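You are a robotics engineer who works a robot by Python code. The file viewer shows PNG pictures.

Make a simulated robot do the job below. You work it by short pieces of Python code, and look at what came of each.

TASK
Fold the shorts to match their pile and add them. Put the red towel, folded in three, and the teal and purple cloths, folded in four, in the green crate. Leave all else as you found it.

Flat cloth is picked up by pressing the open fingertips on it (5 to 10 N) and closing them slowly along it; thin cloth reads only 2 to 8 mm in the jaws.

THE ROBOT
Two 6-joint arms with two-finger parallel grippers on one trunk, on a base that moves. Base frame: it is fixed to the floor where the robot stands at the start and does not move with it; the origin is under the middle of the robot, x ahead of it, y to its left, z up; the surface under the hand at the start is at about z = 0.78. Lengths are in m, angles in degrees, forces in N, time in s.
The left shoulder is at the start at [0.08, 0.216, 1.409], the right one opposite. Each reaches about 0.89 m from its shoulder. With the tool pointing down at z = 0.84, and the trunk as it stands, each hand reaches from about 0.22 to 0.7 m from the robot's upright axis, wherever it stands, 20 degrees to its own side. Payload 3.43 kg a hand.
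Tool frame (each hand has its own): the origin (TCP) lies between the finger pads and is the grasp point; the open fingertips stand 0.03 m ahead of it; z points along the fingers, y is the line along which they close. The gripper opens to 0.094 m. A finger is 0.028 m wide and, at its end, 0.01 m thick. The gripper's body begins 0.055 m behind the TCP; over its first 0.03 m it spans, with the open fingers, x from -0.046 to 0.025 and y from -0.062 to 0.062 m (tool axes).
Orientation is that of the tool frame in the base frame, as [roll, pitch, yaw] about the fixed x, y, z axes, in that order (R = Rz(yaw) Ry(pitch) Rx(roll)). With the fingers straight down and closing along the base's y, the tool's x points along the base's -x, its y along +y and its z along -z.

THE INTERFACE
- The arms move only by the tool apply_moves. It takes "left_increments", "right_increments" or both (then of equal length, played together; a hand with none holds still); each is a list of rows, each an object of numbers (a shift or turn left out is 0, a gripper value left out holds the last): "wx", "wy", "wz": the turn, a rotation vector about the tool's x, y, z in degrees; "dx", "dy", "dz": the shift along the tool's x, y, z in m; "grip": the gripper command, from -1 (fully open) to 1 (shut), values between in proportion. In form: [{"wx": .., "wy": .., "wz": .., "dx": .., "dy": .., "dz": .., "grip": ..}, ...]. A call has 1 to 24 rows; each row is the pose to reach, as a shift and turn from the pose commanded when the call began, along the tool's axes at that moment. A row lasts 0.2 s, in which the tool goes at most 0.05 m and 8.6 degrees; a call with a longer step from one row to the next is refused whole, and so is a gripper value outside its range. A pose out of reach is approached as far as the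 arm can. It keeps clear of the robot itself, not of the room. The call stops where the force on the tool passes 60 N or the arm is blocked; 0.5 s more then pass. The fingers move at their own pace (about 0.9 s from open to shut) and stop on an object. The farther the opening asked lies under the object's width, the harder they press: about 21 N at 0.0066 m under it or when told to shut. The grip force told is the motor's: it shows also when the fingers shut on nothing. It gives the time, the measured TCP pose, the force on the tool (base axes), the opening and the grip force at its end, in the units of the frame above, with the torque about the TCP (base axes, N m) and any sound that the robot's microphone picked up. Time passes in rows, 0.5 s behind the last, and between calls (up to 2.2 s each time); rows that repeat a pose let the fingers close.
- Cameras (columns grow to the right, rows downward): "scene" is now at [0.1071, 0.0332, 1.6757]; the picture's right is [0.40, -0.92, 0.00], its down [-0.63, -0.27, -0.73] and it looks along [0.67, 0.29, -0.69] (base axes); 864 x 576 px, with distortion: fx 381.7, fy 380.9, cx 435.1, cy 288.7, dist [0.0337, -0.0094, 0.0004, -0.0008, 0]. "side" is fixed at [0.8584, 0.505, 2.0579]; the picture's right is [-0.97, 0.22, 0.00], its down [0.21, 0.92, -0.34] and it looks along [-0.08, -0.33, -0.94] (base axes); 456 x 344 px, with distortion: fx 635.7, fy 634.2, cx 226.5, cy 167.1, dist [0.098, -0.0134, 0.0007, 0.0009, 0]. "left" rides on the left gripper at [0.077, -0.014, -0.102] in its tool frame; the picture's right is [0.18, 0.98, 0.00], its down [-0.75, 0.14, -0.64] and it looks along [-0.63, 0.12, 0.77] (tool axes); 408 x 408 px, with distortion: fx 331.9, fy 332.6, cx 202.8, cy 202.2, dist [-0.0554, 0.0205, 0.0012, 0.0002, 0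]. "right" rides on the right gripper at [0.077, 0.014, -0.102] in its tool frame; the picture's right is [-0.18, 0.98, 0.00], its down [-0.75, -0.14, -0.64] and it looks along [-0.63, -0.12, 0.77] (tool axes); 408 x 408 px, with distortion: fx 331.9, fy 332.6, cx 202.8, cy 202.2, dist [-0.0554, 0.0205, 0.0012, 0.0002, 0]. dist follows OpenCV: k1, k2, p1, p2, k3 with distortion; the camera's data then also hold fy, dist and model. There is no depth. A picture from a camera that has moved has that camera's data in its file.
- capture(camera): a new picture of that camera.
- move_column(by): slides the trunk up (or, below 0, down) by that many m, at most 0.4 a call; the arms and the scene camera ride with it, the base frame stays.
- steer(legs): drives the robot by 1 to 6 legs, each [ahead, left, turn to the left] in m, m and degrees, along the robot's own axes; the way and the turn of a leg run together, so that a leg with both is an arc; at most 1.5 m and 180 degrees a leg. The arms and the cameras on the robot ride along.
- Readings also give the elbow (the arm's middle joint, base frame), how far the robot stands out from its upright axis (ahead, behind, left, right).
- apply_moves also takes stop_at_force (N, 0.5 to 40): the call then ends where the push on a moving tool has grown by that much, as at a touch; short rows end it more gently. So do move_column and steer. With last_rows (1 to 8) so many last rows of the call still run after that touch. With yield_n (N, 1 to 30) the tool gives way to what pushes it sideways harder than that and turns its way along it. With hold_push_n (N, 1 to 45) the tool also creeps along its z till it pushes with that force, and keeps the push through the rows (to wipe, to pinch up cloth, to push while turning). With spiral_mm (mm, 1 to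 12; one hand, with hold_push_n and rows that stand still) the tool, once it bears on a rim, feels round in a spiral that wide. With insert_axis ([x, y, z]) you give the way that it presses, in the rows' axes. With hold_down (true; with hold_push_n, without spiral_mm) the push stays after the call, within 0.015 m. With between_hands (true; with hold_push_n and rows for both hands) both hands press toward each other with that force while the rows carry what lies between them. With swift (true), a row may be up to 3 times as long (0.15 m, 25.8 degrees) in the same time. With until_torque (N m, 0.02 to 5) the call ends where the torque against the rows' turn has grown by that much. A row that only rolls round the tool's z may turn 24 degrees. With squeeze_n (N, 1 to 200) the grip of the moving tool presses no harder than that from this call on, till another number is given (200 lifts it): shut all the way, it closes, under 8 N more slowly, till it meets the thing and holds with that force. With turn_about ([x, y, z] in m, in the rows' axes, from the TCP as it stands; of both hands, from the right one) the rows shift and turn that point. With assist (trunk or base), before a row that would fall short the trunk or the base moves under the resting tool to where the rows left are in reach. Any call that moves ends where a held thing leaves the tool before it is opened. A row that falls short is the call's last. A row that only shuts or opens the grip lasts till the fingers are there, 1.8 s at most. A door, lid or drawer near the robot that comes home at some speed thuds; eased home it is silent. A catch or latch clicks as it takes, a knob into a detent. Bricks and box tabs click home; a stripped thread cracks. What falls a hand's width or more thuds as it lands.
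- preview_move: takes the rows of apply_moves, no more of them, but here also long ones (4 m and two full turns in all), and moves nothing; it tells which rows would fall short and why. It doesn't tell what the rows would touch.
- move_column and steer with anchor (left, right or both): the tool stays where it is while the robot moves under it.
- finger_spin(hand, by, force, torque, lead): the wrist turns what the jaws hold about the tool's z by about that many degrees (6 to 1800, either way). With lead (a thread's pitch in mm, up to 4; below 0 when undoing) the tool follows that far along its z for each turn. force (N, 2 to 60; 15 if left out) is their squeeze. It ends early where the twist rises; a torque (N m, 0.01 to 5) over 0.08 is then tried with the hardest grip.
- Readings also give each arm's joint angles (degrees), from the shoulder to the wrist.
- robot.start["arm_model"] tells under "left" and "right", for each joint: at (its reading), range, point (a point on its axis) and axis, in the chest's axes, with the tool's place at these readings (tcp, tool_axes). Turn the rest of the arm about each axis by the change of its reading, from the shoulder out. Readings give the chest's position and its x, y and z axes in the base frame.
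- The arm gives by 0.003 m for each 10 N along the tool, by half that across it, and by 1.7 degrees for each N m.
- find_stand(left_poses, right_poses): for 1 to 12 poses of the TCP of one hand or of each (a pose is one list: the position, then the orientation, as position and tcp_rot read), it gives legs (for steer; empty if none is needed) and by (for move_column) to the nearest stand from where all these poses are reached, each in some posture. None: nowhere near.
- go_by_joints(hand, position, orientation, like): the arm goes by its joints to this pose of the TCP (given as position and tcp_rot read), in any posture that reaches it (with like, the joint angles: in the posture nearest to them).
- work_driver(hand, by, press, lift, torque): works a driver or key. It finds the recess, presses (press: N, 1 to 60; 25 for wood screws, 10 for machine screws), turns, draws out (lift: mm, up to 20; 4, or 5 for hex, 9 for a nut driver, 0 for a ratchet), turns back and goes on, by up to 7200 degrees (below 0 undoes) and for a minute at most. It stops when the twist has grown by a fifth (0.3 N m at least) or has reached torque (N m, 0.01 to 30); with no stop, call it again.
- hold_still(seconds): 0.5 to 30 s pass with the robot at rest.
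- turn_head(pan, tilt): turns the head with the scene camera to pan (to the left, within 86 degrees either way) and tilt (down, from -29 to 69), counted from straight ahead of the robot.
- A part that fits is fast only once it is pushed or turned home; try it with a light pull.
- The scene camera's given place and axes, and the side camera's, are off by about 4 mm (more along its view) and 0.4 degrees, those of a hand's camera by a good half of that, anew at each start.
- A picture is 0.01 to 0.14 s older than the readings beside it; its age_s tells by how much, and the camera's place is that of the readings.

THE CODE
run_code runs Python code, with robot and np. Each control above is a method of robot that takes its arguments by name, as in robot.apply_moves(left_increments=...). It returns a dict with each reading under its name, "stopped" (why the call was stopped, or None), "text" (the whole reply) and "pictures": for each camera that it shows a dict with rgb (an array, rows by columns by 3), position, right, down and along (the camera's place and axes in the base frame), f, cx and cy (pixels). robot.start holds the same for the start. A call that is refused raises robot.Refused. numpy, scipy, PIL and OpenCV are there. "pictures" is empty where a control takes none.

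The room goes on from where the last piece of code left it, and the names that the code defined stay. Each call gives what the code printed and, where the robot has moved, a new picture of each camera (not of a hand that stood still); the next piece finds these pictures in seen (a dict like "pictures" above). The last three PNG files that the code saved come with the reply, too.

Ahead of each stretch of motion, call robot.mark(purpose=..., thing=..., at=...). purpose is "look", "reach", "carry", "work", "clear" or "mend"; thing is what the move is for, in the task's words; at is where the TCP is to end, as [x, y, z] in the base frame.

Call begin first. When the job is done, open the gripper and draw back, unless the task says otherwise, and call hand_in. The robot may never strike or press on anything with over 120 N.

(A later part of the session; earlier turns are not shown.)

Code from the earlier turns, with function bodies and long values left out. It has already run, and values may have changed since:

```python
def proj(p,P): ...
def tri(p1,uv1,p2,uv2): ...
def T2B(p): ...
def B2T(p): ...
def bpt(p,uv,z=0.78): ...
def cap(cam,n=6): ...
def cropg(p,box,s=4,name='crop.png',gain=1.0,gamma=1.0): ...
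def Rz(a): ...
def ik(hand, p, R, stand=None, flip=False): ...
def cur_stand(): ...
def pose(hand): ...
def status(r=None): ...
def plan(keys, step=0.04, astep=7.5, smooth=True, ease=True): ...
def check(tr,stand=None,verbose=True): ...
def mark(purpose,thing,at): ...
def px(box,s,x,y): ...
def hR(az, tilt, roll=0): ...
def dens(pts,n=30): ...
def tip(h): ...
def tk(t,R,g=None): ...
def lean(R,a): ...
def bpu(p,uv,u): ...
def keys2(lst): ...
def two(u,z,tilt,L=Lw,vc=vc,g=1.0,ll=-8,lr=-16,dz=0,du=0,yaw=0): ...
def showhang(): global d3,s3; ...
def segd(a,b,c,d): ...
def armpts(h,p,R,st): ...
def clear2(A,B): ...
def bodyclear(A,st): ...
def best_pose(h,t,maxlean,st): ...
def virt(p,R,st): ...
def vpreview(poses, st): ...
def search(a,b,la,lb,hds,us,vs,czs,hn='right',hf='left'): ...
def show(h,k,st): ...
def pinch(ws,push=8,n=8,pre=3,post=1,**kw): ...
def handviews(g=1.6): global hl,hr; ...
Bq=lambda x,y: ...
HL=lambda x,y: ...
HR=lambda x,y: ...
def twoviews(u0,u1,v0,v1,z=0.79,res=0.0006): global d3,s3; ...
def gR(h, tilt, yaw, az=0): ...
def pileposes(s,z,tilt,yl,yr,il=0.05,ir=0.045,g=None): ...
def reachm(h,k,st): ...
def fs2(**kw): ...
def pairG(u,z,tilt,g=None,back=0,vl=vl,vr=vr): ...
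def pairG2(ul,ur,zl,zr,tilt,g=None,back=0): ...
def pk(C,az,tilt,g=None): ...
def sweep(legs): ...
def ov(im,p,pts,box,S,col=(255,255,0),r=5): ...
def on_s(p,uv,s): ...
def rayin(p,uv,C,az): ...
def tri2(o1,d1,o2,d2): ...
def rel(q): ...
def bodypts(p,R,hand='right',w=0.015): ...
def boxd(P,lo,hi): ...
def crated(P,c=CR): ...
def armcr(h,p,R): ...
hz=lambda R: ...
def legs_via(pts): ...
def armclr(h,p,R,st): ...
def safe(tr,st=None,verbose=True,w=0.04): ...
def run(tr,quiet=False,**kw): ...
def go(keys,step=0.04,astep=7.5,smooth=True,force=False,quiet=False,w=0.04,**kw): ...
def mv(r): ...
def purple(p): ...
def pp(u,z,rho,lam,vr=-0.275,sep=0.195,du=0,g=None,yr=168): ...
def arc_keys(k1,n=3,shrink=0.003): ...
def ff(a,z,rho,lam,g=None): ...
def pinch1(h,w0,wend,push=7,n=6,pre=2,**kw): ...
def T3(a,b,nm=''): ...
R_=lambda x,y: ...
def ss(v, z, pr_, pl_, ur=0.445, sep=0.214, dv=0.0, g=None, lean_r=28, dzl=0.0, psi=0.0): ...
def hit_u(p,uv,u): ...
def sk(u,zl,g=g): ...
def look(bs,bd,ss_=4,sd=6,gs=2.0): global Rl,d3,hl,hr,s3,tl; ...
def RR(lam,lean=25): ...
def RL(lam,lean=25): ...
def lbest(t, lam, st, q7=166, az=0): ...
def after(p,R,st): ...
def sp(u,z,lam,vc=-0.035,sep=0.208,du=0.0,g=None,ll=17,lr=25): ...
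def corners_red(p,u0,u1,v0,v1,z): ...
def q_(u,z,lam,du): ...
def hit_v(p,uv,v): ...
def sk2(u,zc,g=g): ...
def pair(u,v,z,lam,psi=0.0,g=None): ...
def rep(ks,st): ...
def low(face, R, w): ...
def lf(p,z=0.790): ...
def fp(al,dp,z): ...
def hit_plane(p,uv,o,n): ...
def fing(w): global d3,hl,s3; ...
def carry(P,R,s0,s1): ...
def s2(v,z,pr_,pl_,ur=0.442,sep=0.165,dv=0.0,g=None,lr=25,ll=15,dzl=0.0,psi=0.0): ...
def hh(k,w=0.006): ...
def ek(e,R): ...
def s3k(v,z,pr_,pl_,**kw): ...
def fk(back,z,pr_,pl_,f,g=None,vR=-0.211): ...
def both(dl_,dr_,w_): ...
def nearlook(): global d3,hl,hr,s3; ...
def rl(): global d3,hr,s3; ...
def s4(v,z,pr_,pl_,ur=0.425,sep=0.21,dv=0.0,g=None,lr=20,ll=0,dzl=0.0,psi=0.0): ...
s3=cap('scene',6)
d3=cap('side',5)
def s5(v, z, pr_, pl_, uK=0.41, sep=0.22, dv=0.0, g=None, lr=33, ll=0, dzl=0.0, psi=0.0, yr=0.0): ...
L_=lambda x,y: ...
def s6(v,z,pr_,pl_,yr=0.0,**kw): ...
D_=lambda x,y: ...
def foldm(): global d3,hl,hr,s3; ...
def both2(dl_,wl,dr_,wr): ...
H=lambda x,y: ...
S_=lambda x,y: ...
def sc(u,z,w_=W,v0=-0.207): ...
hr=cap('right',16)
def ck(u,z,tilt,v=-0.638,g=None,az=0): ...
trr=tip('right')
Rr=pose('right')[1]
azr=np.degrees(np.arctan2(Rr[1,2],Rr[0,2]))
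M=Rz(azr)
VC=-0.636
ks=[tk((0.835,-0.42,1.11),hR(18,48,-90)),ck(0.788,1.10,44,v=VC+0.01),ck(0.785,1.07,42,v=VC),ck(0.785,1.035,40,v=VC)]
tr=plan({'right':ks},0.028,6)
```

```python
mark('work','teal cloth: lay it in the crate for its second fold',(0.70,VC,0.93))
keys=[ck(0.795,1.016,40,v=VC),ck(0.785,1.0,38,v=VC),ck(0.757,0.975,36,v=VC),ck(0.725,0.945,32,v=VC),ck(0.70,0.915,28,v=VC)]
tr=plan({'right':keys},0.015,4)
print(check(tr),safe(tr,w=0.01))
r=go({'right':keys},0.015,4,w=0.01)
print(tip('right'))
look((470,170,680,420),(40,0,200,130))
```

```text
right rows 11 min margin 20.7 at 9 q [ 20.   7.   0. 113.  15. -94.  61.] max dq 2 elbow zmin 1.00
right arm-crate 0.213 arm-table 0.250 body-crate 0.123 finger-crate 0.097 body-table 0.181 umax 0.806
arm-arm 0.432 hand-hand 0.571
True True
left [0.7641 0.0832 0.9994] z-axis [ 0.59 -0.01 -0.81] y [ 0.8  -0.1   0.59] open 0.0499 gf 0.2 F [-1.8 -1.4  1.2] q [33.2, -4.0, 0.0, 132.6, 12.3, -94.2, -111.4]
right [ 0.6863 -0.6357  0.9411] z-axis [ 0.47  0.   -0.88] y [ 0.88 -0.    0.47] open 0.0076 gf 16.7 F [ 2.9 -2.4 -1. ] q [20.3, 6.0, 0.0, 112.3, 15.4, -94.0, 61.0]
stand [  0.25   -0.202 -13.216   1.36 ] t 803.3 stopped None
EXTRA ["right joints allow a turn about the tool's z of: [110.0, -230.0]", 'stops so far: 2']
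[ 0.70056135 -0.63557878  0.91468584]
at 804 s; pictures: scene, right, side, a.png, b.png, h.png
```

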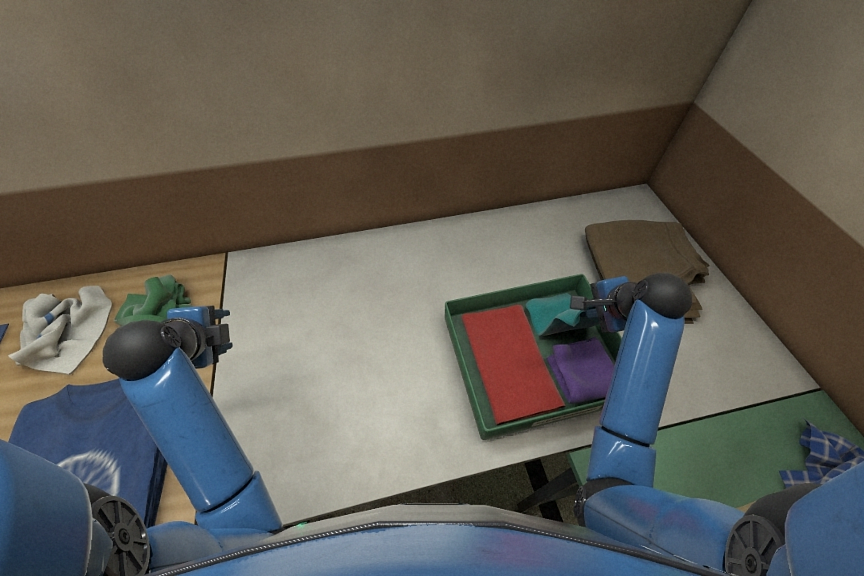

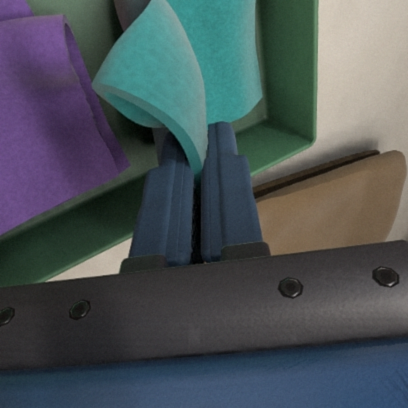

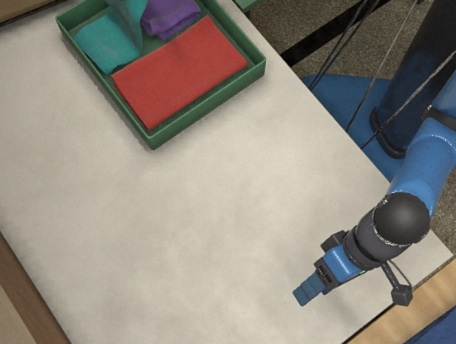

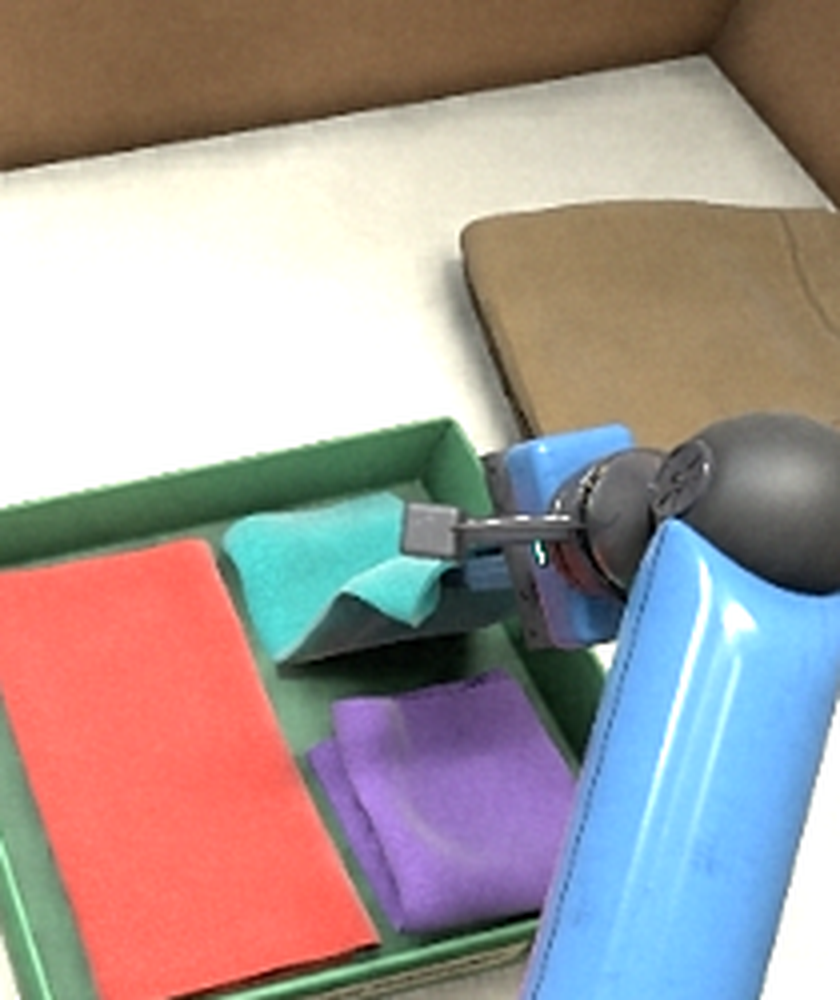

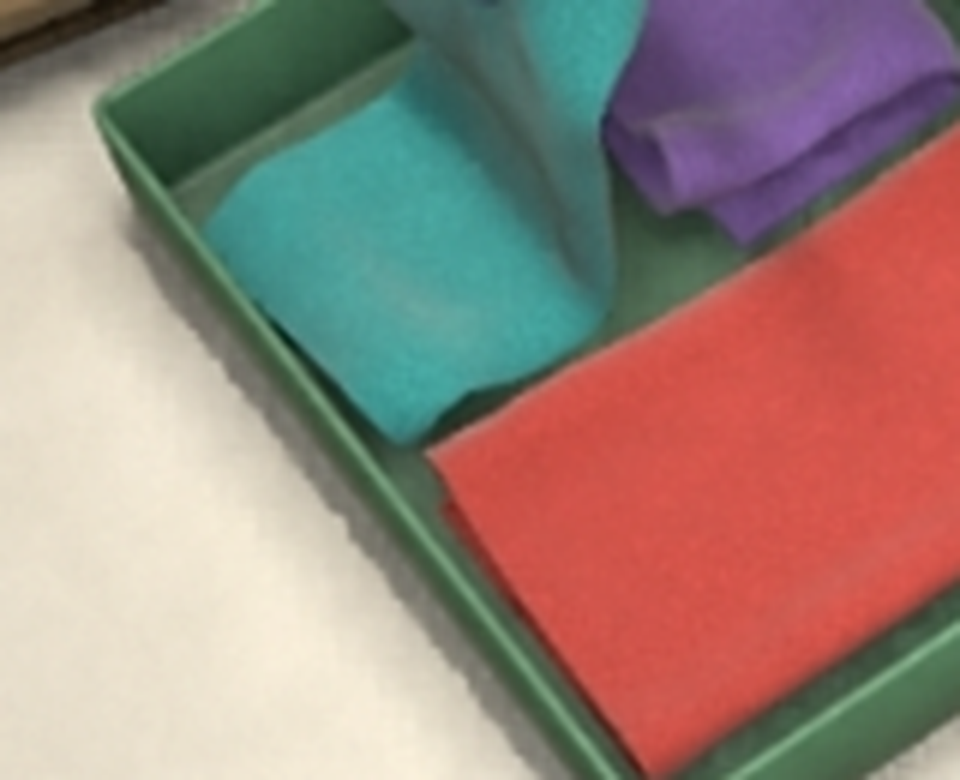

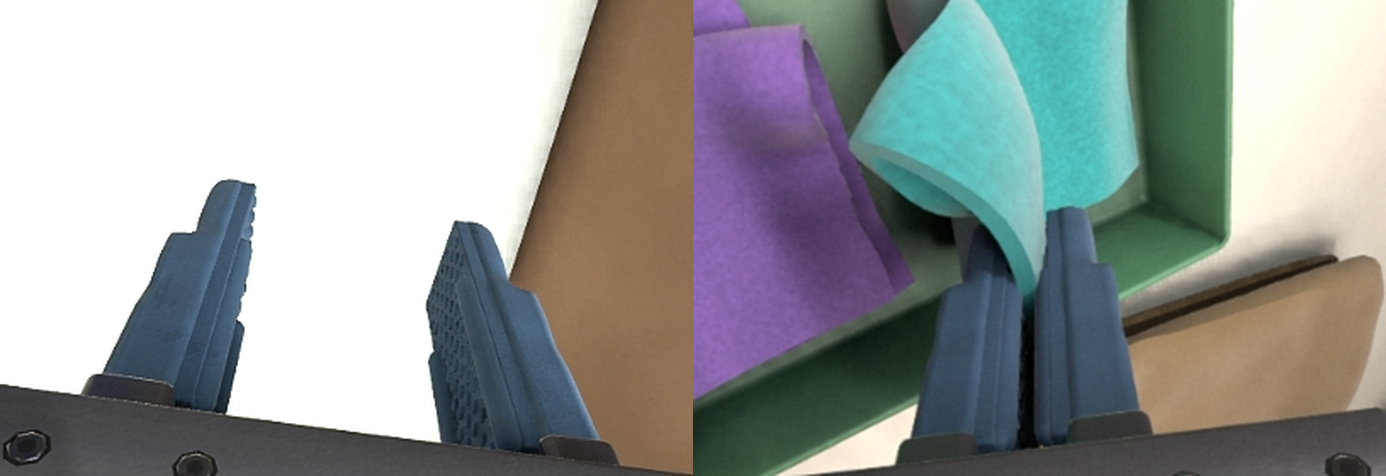

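```python
twoviews(0.62,0.86,-0.76,-0.52,z=0.792,res=0.0004)
cropg(s3,(515,280,600,350),12,'a.png',1.8)
cropg(hr,(130,0,330,180),5,'h.png',1.4)
```

```text
at 804 s; pictures: o.png, a.png, h.png
```

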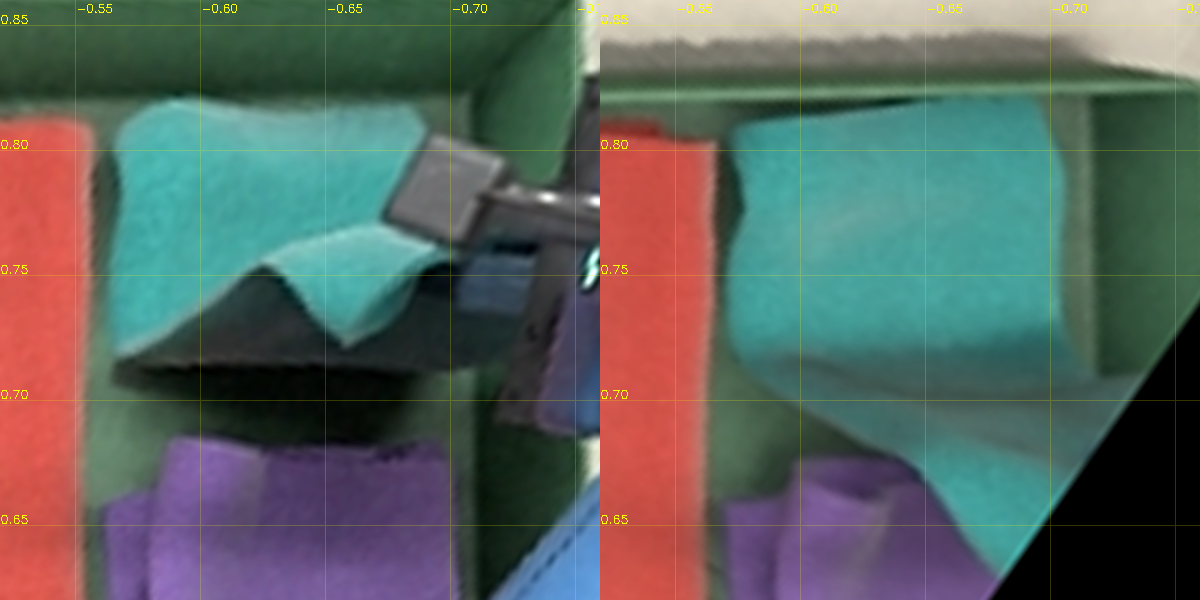

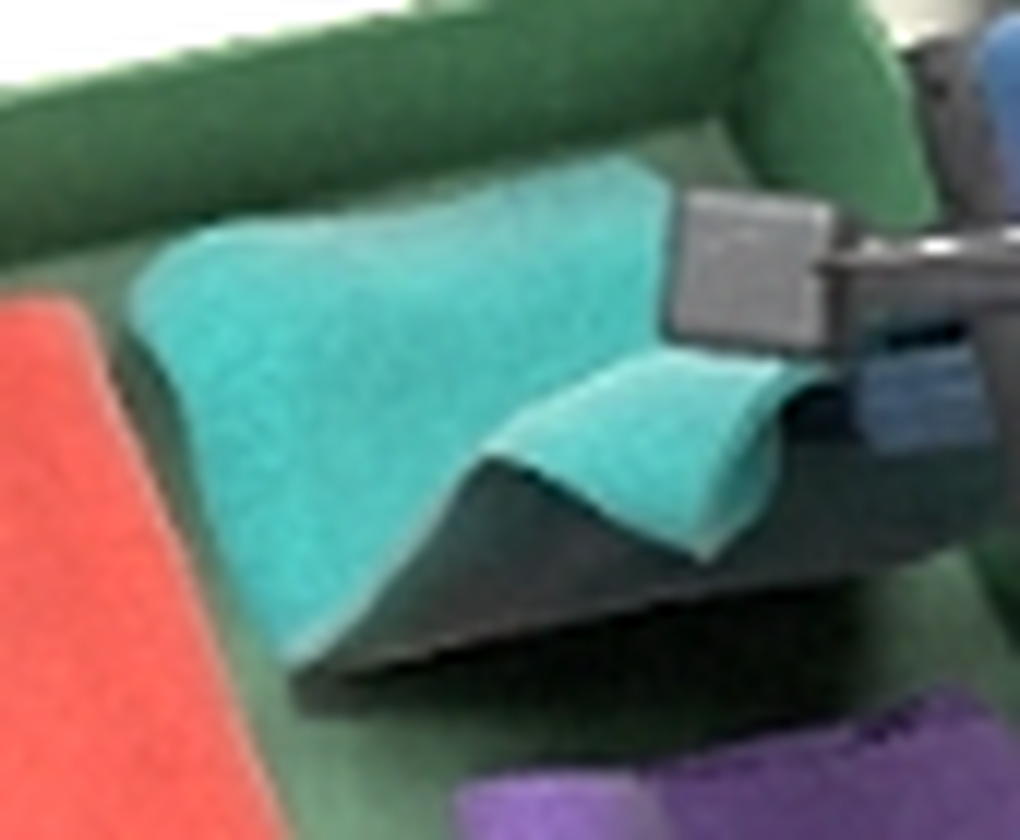

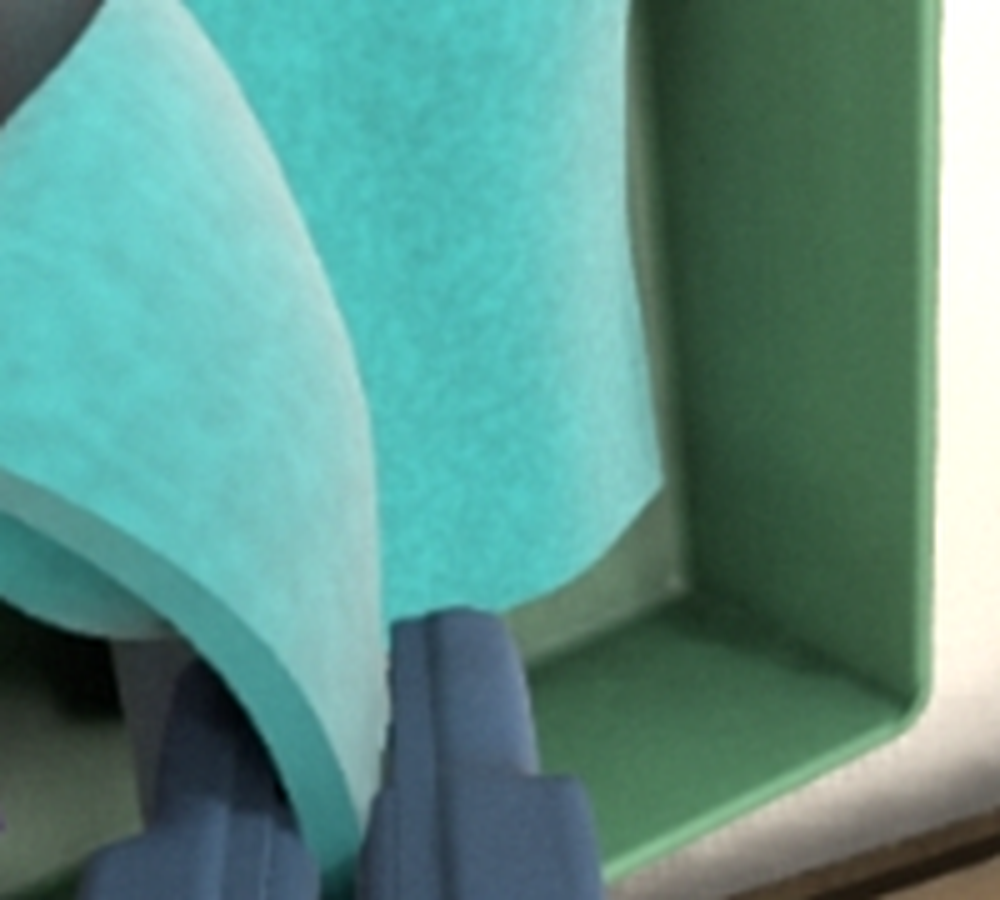

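```python
mark('work','teal cloth: lay it flat in the crate for its second fold',(0.645,VC,0.92))
keys=[ck(0.675,0.902,31,v=VC),ck(0.648,0.895,35,v=VC)]
tr=plan({'right':keys},0.015,4)
print(check(tr),safe(tr,w=0.01))
r=go({'right':keys},0.015,4,w=0.01,quiet=True)
print(tip('right'))
look((470,230,680,420),(40,0,200,130))
twoviews(0.62,0.86,-0.76,-0.52,z=0.792,res=0.0004)
```

```text
right rows 5 min margin 22.2 at 0 q [ 21.   4.   0. 113.  16. -93.  60.] max dq 3 elbow zmin 1.00
right arm-crate 0.220 arm-table 0.256 body-crate 0.088 finger-crate 0.085 body-table 0.149 umax 0.707
arm-arm 0.432 hand-hand 0.580
True True
[ 0.64780834 -0.63646347  0.89550606]
at 805 s; pictures: scene, right, side, b.png, h.png, o.png
```

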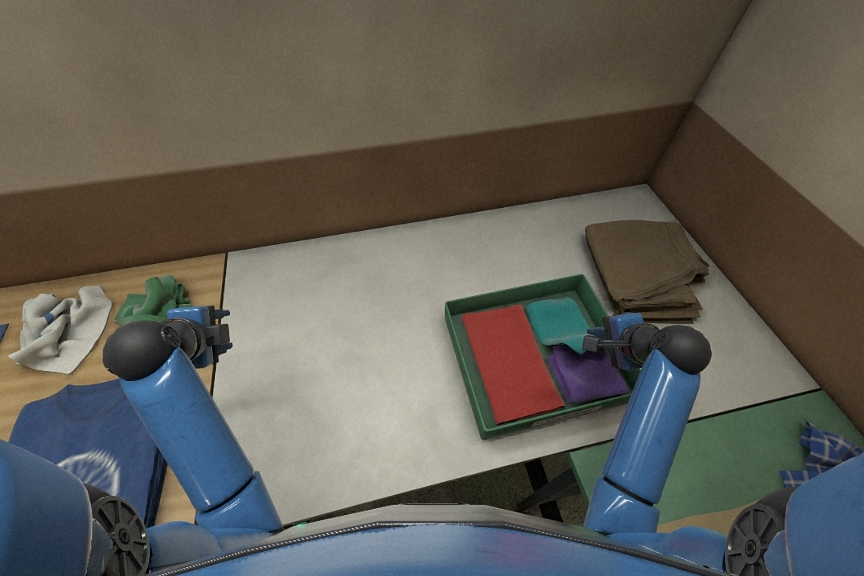

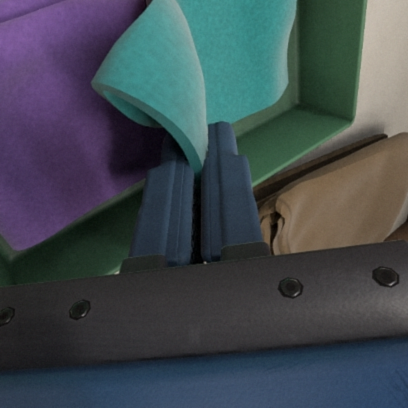

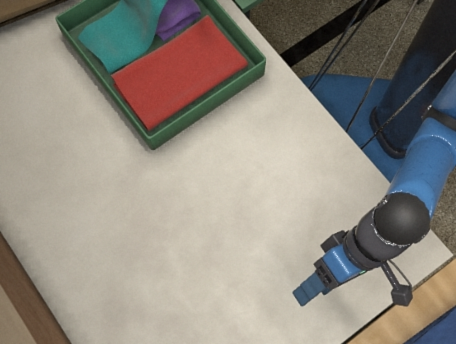

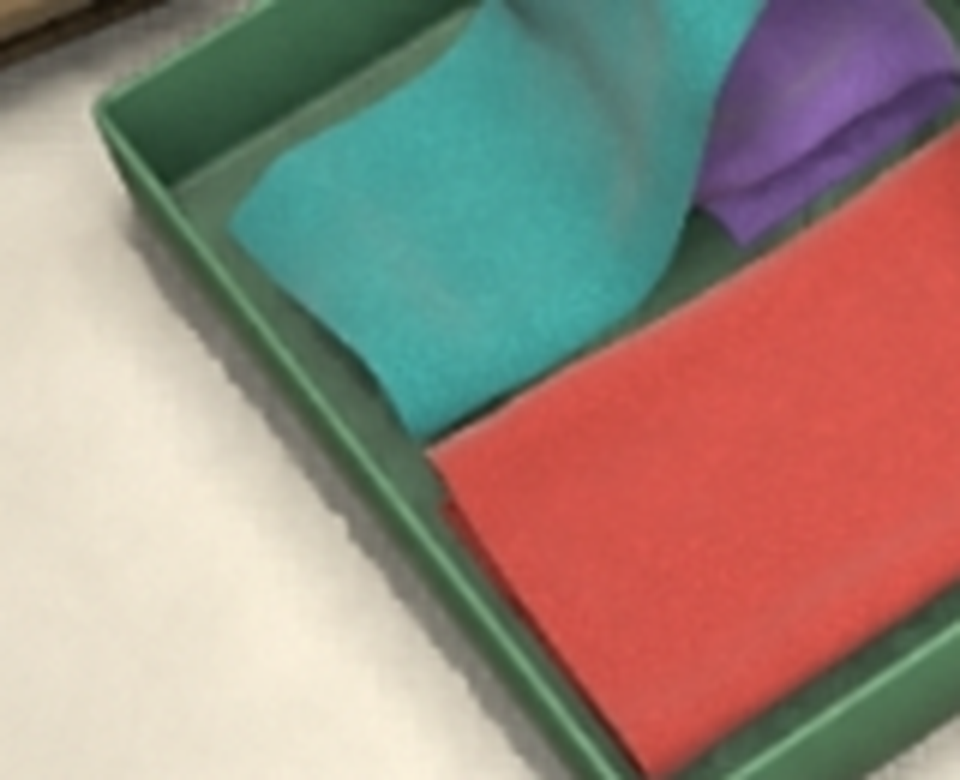

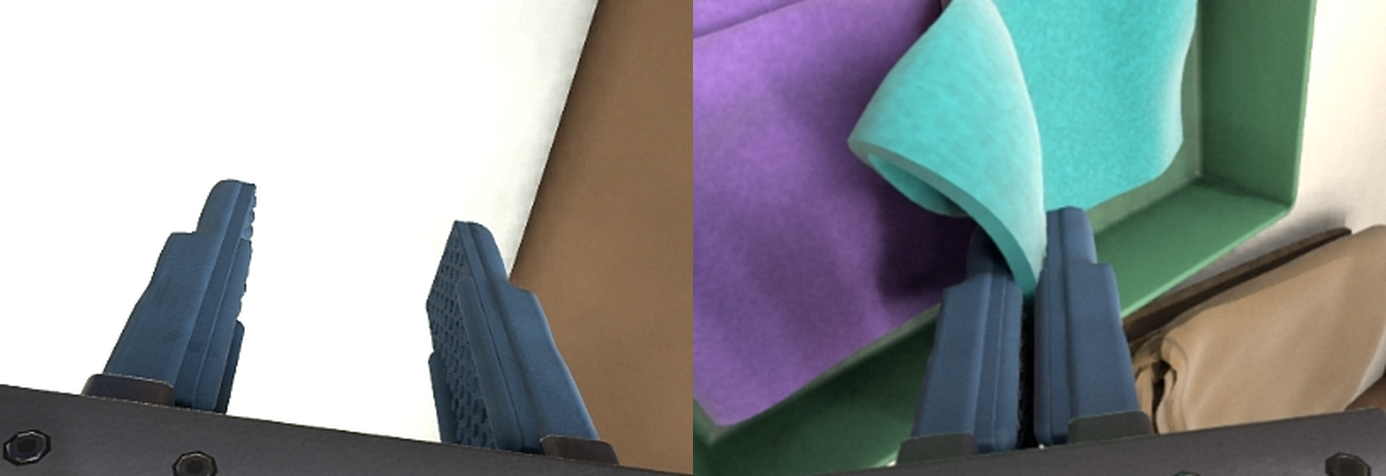

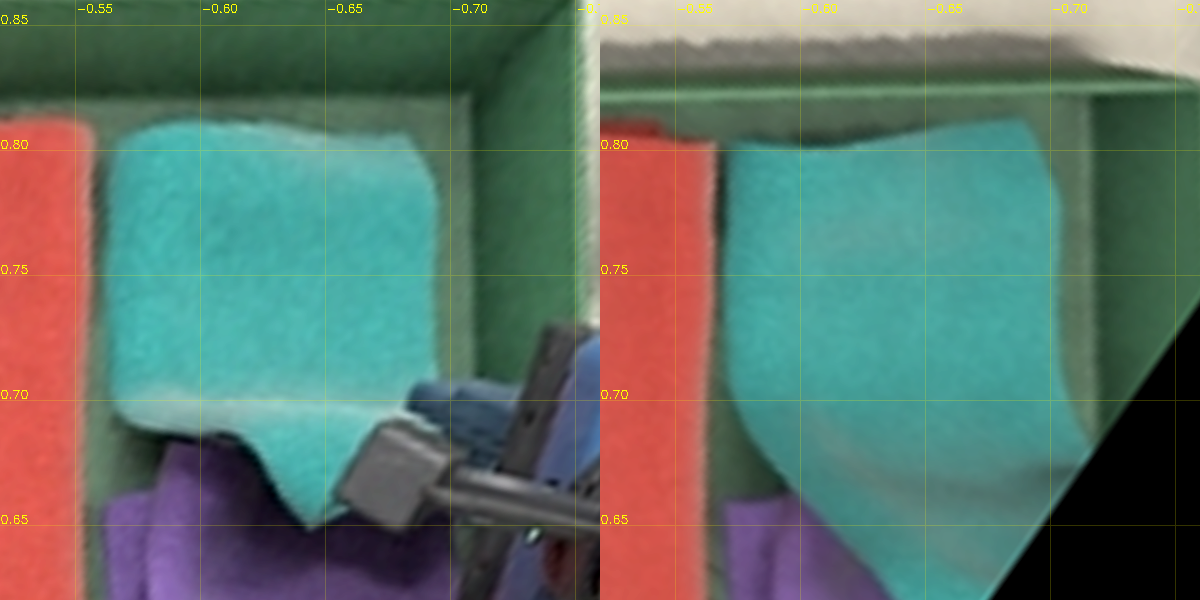

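```python
hr=cap('right',6); d3=cap('side',8); s3=cap('scene',8)
cropg(hr,(190,0,330,140),7,'h.png',1.4)
cropg(d3,(65,10,145,85),12,'b.png',1.5)
cropg(s3,(515,280,600,350),12,'a.png',1.8)
for n,p in [('scene',s3),('side',d3),('right',hr)]: print(n,B2T(p['position']).round(3))
import inspect
```

```text
scene [ 0.351 -0.226  1.611]
side [0.987 0.131 2.058]
right [ 0.584 -0.558  1.013]
at 805 s; pictures: h.png, b.png, a.png
```

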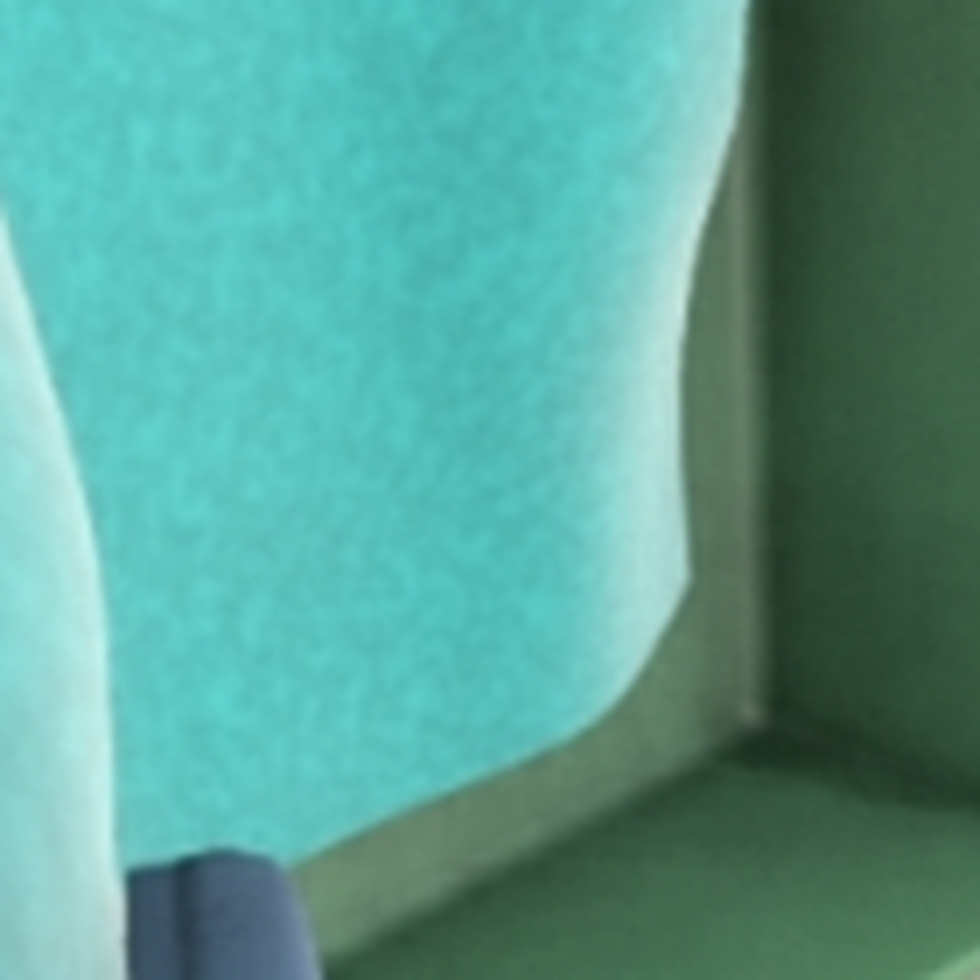

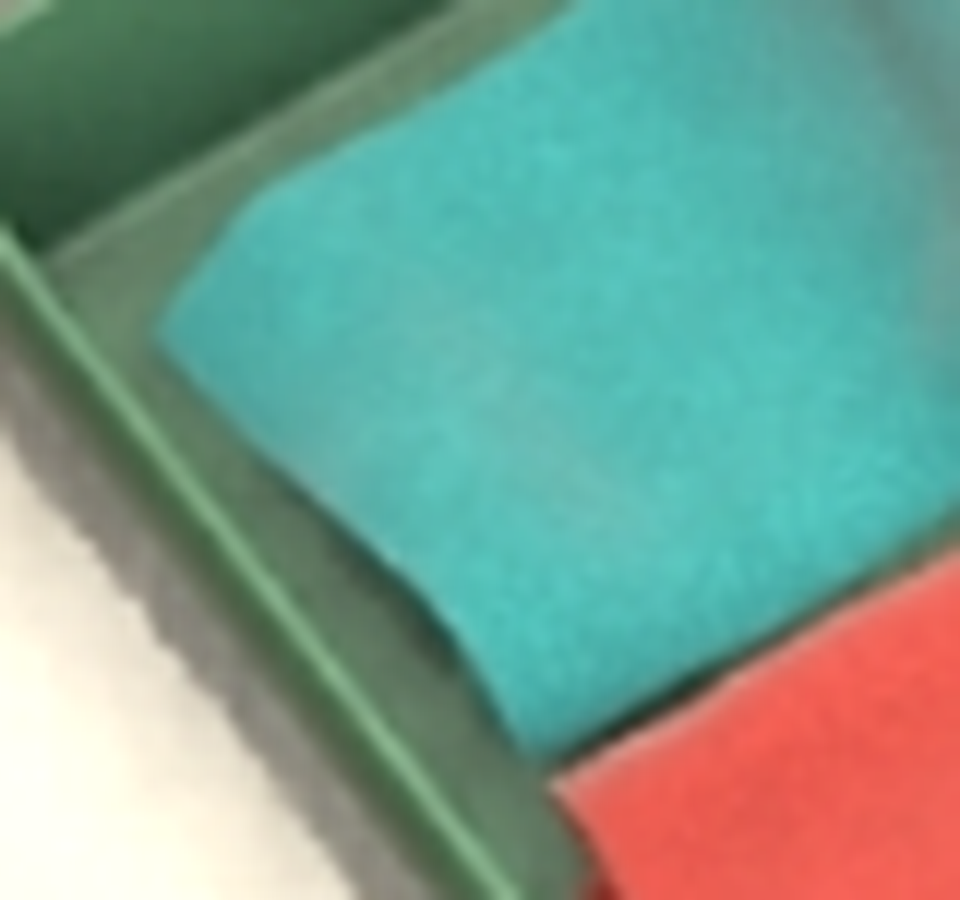

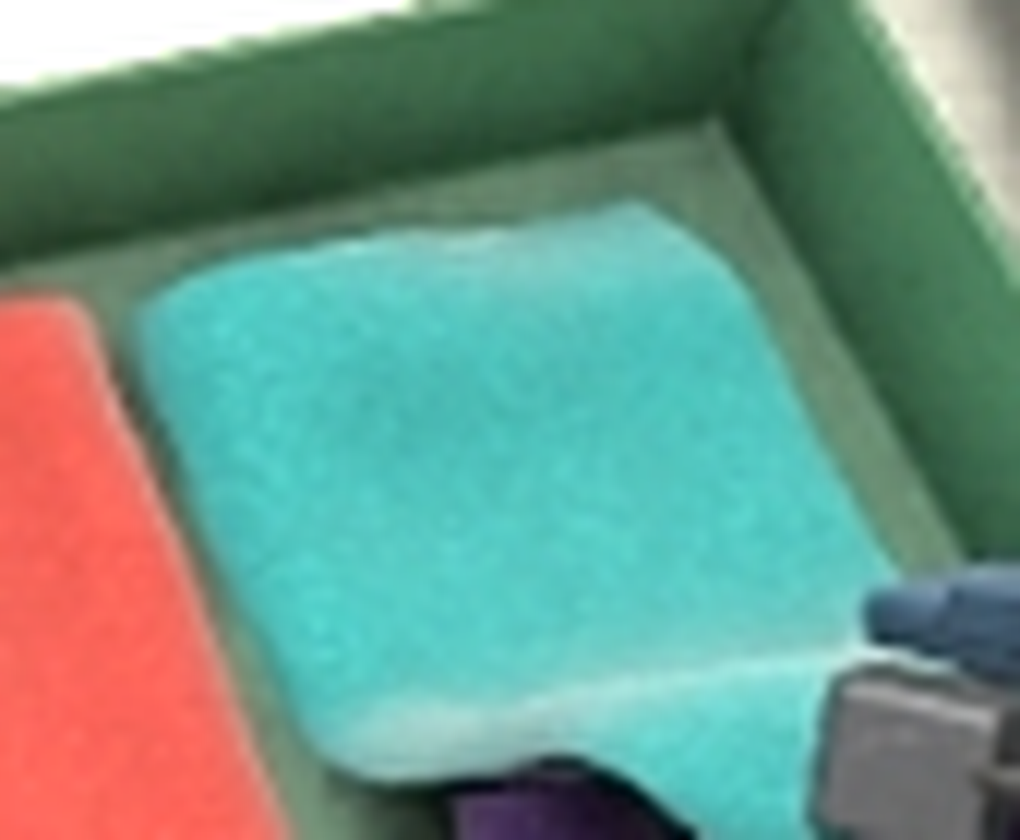

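```python
BR=(190,0,330,140);BD=(65,10,145,85);BS=(515,280,600,350)
def t3(a,b,c,nm):
    A=(hr,px(BR,7,*a)) if a else None; B=(d3,px(BD,12,*b)); C=(s3,px(BS,12,*c))
    for x,y,n in [(A,B,'r-d'),(A,C,'r-s'),(B,C,'d-s')]:
        if x is None: continue
        P,e=tri(*x,*y); print(nm,n,B2T(P).round(4),round(e,4))
t3((690,578),(155,332),(635,203),'corner')
t3((590,725),(255,197),(735,270),'droop start')
t3((752,715),(45,255),(715,122),'crate corner')
t3(None,(530,765),(135,320),'fold corner')
```

```text
corner r-d [ 0.8116 -0.6876  0.7897] 0.0057
corner r-s [ 0.8052 -0.681   0.7939] 0.0016
corner d-s [ 0.8109 -0.6888  0.7861] 0.0076
droop start r-d [ 0.7826 -0.695   0.7998] 0.0057
droop start r-s [ 0.7821 -0.6917  0.7983] 0.0014
droop start d-s [ 0.7824 -0.6938  0.8003] 0.0071
crate corner r-d [ 0.8203 -0.7108  0.7927] 0.007
crate corner r-s [ 0.8253 -0.7107  0.786 ] 0.0007
crate corner d-s [ 0.8205 -0.708   0.7968] 0.0071
fold corner d-s [ 0.8035 -0.5692  0.7913] 0.0046
at 805 s; pictures: none, as the robot has not moved
```

```python
VF=-0.633
mark('work','teal cloth: second fold',(0.775,VF,0.836))
keys=[ck(0.678,0.890,26,v=-0.635),ck(0.712,0.878,16,v=-0.634),ck(0.742,0.856,7,v=VF)]
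tr=plan({'right':keys+[ck(0.766,0.828,0,v=VF),ck(0.776,0.807,-4,v=VF)]},0.015,4)
print(check(tr),safe(tr,w=0.01))
r=go({'right':keys},0.015,4,w=0.01,quiet=True)
print(tip('right'))
look((470,230,680,420),(40,0,200,130))
twoviews(0.62,0.86,-0.76,-0.52,z=0.797,res=0.0004)
cropg(s3,(515,280,615,360),10,'a.png',1.8)
```

```text
right rows 12 min margin 15.0 at 6 q [  12.   19.    0.   89.    4. -100.   65.] max dq 8 elbow zmin 1.00
right arm-crate 0.199 arm-table 0.249 body-crate 0.044 finger-crate 0.025 body-table 0.107 umax 0.848
arm-arm 0.432 hand-hand 0.572
True True
[ 0.74198909 -0.63255986  0.85684357]
at 807 s; pictures: scene, right, side, h.png, o.png, a.png
```

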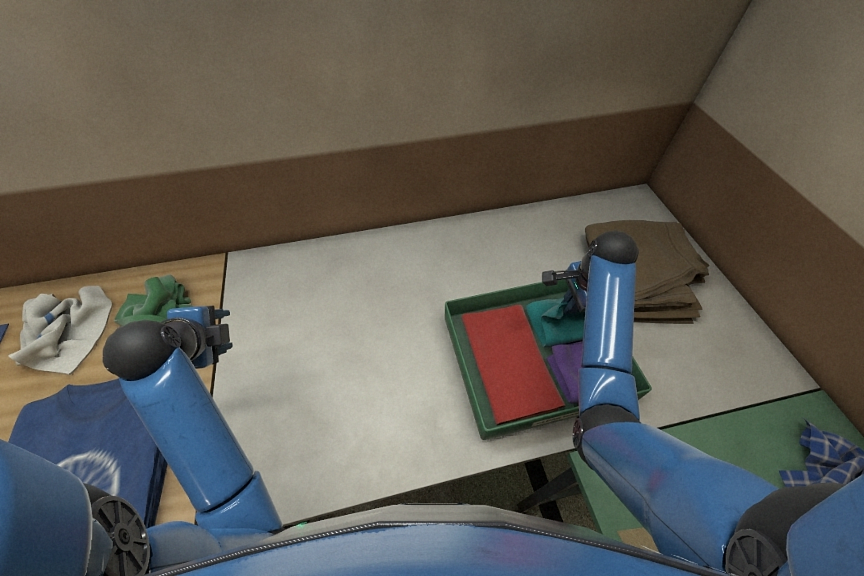

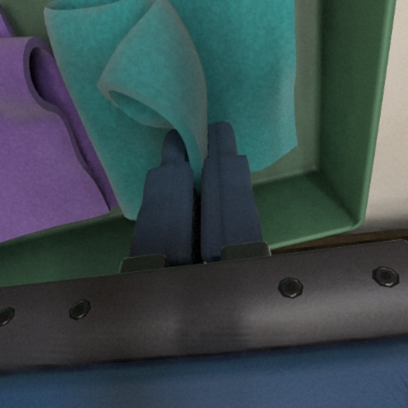

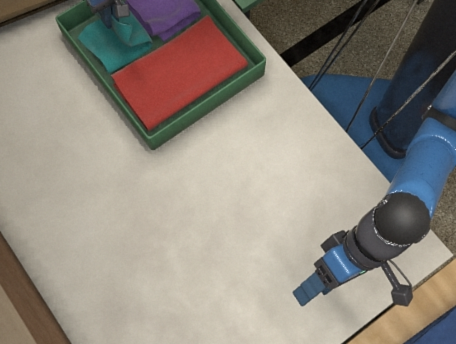

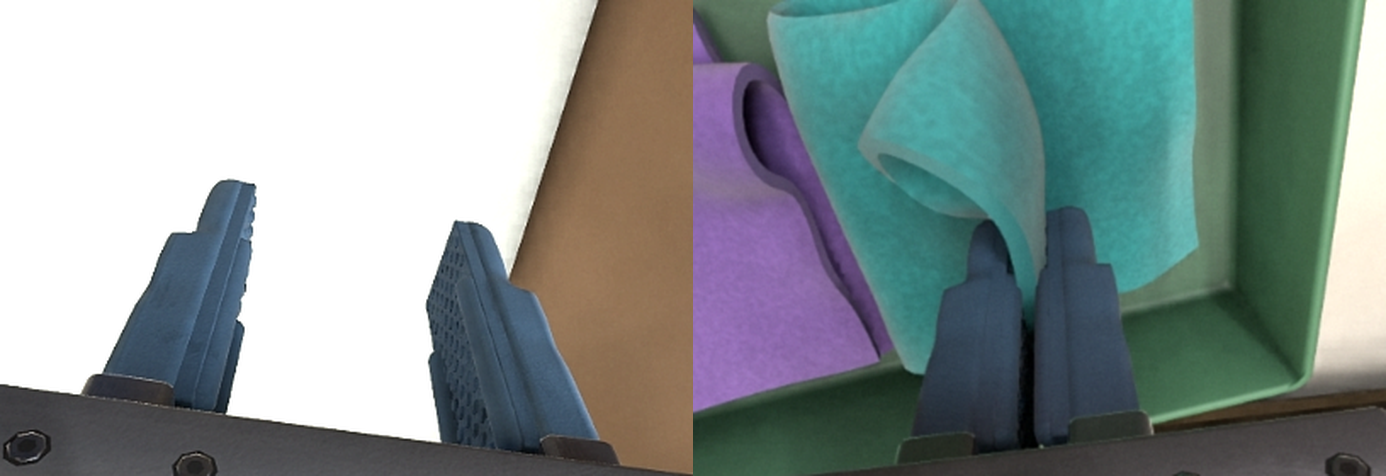

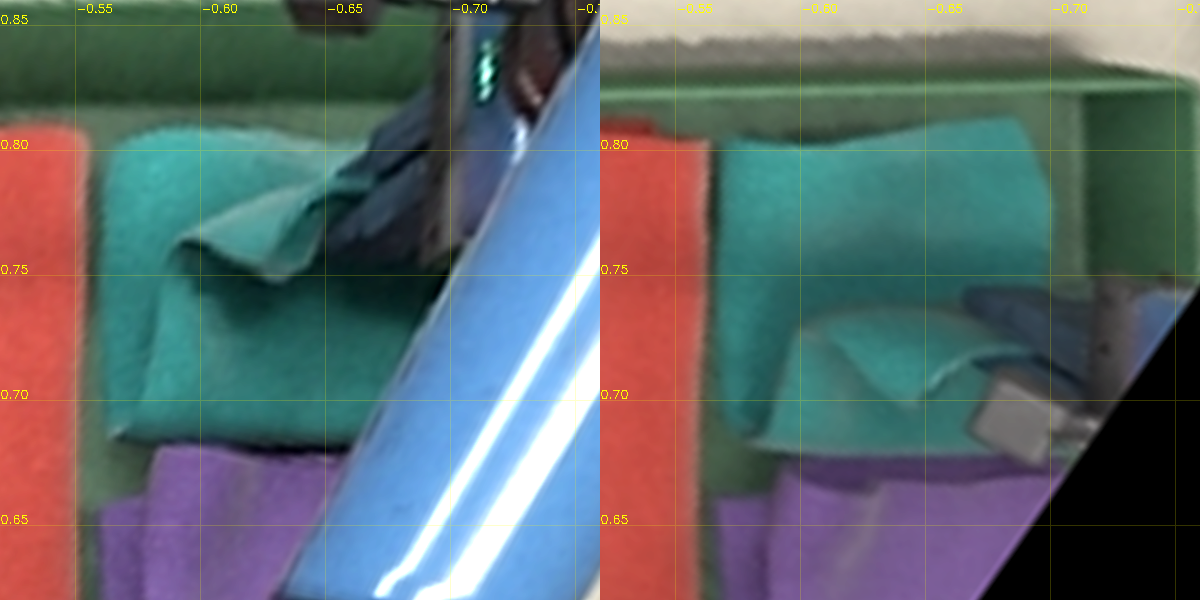

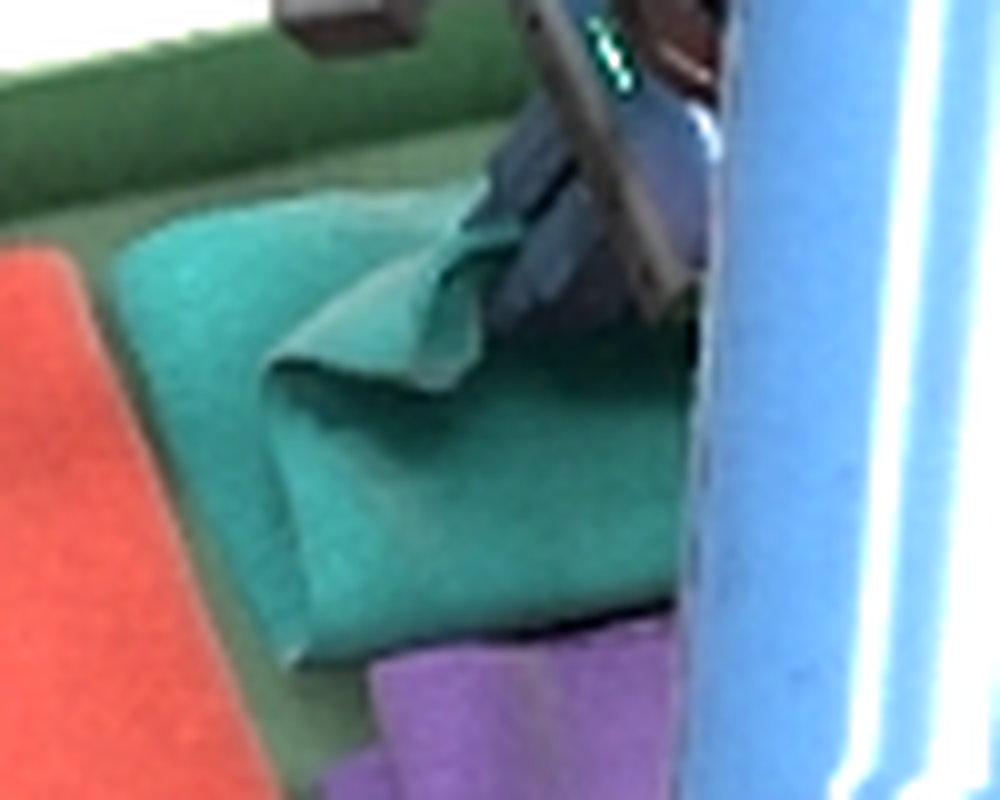

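```python
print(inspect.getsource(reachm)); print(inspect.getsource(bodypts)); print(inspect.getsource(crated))
st=cur_stand()
for t in [-4,-8,-12,-16,-20,-25]:
    k=ck(0.776,0.81,t,v=VF); q=ik('right',k[0],k[1],st)
    B=bodypts(k[0],k[1],'right',0.025)
    print(t,np.round(q[0]),round(q[1],1),np.round(q[2],3),np.round(reachm('right',k[0],k[1],st),3),round(crated(B[:-20]),3),round(crated(B[-20:]),3))
```

```text
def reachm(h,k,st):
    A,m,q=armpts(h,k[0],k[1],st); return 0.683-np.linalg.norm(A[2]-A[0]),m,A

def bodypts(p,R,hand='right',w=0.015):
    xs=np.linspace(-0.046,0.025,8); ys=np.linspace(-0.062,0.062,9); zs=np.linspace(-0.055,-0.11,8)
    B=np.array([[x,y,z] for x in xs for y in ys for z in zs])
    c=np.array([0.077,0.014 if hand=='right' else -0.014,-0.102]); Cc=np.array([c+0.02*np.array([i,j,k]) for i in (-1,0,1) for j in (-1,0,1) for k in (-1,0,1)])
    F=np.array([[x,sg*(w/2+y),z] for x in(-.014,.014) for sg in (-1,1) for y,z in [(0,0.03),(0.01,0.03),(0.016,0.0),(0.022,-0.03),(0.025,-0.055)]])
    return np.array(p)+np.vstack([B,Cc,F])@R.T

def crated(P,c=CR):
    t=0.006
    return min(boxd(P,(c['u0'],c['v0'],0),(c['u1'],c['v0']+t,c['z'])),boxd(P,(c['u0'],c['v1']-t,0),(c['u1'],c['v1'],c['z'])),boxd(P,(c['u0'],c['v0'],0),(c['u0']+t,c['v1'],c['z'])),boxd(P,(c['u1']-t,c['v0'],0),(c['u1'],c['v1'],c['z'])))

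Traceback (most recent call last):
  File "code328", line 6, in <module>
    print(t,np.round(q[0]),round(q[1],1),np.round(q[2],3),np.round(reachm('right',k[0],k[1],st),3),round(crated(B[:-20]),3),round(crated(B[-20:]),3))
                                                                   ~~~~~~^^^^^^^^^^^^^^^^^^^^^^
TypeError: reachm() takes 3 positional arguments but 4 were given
at 807 s; pictures: none, as the robot has not moved
```

```python
for stn in [st,(st[0],st[1],st[2],1.28),(st[0],st[1],0,1.36),(st[0],st[1],5,1.36)]:
  print(np.round(stn,3))
  for t in [-4,-10,-16,-22,-28]:
    k=ck(0.776,0.81,t,v=VF); q=ik('right',k[0],k[1],stn)
    B=bodypts(k[0],k[1],'right',0.025)
    print(' ',t,np.round(q[0]),round(q[1],1),np.round(q[2],3),np.round(reachm('right',k,stn)[0],3),np.round(armclr('right',k[0],k[1],stn),3),round(crated(B[:-20]),3),round(crated(B[-20:]),3))
```

```text
[  0.25   -0.202 -13.217   1.36 ]
  -4 [  8.  34.   0.  56.  -1. -94.  68.] 21.3 [ 0.497 -0.516  1.082] 0.047 [0.202 0.264] 0.047 0.017
  -10 [  7.  40.   0.  45.  -4. -94.  69.] 20.9 [ 0.524 -0.523  1.108] 0.026 [0.197 0.261] 0.041 0.015
  -16 [  7.  50.   0.  25.  -5. -90.  71.] 23.0 [ 0.561 -0.532  1.155] 0.003 [0.191 0.256] 0.037 0.012
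  -22 [  6.  54.   0.  17.  -7. -92.  72.] -19.6 [ 0.575 -0.533  1.177] -0.02 [0.186 0.248] 0.033 0.008
  -28 [  5.  54.   0.  17.  -9. -98.  72.] -43.1 [ 0.577 -0.53   1.177] -0.043 [0.181 0.237] 0.029 0.005
[  0.25   -0.202 -13.217   1.28 ]
  -4 [   8.   34.    0.   70.   -2. -108.   68.] 7.0 [ 0.497 -0.517  1.002] 0.083 [0.158 0.222] 0.047 0.017
  -10 [   7.   39.    0.   62.   -4. -110.   68.] 5.4 [ 0.518 -0.521  1.021] 0.061 [0.176 0.241] 0.041 0.015
  -16 [   7.   44.    0.   51.   -6. -110.   69.] 4.9 [ 0.54  -0.525  1.045] 0.038 [0.191 0.256] 0.037 0.012
  -22 [   6.   51.    0.   37.   -7. -108.   70.] 6.9 [ 0.565 -0.53   1.08 ] 0.014 [0.186 0.248] 0.033 0.008
  -28 [   5.   60.    0.   17.   -9. -103.   72.] -8.9 [ 0.593 -0.535  1.13 ] -0.009 [0.181 0.237] 0.029 0.005
[ 0.25  -0.202  0.     1.36 ]
  -4 [ 25.  26.   0.  70.  -2. -99.  65.] 15.6 [ 0.502 -0.498  1.05 ] 0.084 [0.202 0.264] 0.047 0.017
  -10 [  24.   30.    0.   63.   -4. -102.   66.] 13.4 [ 0.525 -0.504  1.065] 0.063 [0.197 0.261] 0.041 0.015
  -16 [  23.   35.    0.   53.   -6. -103.   67.] 12.4 [ 0.549 -0.51   1.085] 0.041 [0.191 0.256] 0.037 0.012
  -22 [  22.   41.    0.   40.   -8. -102.   68.] 13.3 [ 0.578 -0.518  1.113] 0.019 [0.186 0.248] 0.033 0.008
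  -28 [ 21.  52.   0.  17. -10. -95.  70.] -4.4 [ 0.618 -0.529  1.168] -0.005 [0.181 0.237] 0.029 0.005
[ 0.25  -0.202  5.     1.36 ]
  -4 [  32.   23.    0.   74.   -2. -101.   63.] 14.3 [ 0.506 -0.489  1.042] 0.095 [0.197 0.262] 0.047 0.017
  -10 [  30.   27.    0.   67.   -4. -103.   64.] 11.8 [ 0.528 -0.496  1.055] 0.075 [0.197 0.261] 0.041 0.015
  -16 [  29.   32.    0.   58.   -7. -105.   65.] 10.3 [ 0.551 -0.502  1.072] 0.053 [0.191 0.256] 0.037 0.012
  -22 [  28.   37.    0.   48.   -9. -105.   66.] 10.1 [ 0.576 -0.509  1.094] 0.031 [0.186 0.248] 0.033 0.008
  -28 [  27.   45.    0.   31.  -11. -102.   68.] 13.2 [ 0.61  -0.519  1.131] 0.008 [0.181 0.237] 0.029 0.005
at 807 s; pictures: none, as the robot has not moved
```

```python
keys=[ck(0.762,0.834,-3,v=VF),ck(0.774,0.812,-12,v=VF)]
tr=plan({'right':keys},0.012,4)
print(check(tr),safe(tr,w=0.01))
r=go({'right':keys},0.012,4,w=0.01)
print(tip('right'))
look((470,230,680,420),(40,0,200,130))
twoviews(0.62,0.86,-0.76,-0.52,z=0.805,res=0.0004)
cropg(s3,(515,280,615,360),10,'a.png',1.8)
```

```text
right rows 6 min margin 14.6 at 1 q [  10.   26.    0.   76.    1. -100.   67.] max dq 11 elbow zmin 1.04
right arm-crate 0.197 arm-table 0.262 body-crate 0.041 finger-crate 0.023 body-table 0.102 umax 0.864
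arm-arm 0.432 hand-hand 0.573
True True
left [0.764  0.0833 0.9994] z-axis [ 0.59 -0.01 -0.81] y [ 0.8  -0.1   0.59] open 0.0499 gf 0.1 F [-1.1  0.   0. ] q [33.2, -4.0, 0.0, 132.6, 12.3, -94.2, -111.4]
right [ 0.7807 -0.6332  0.8412] z-axis [-0.21  0.   -0.98] y [ 0.98 -0.   -0.21] open 0.0076 gf 16.9 F [-0.1 -0.9  1.4] q [7.2, 42.0, 0.0, 41.3, -4.1, -94.6, 69.8]
stand [  0.25   -0.202 -13.217   1.36 ] t 809.2 stopped None
EXTRA ["right joints allow a turn about the tool's z of: [100.0, -240.0]", 'stops so far: 2']
[ 0.77449917 -0.63318763  0.81185557]
at 809 s; pictures: scene, right, side, h.png, o.png, a.png
```

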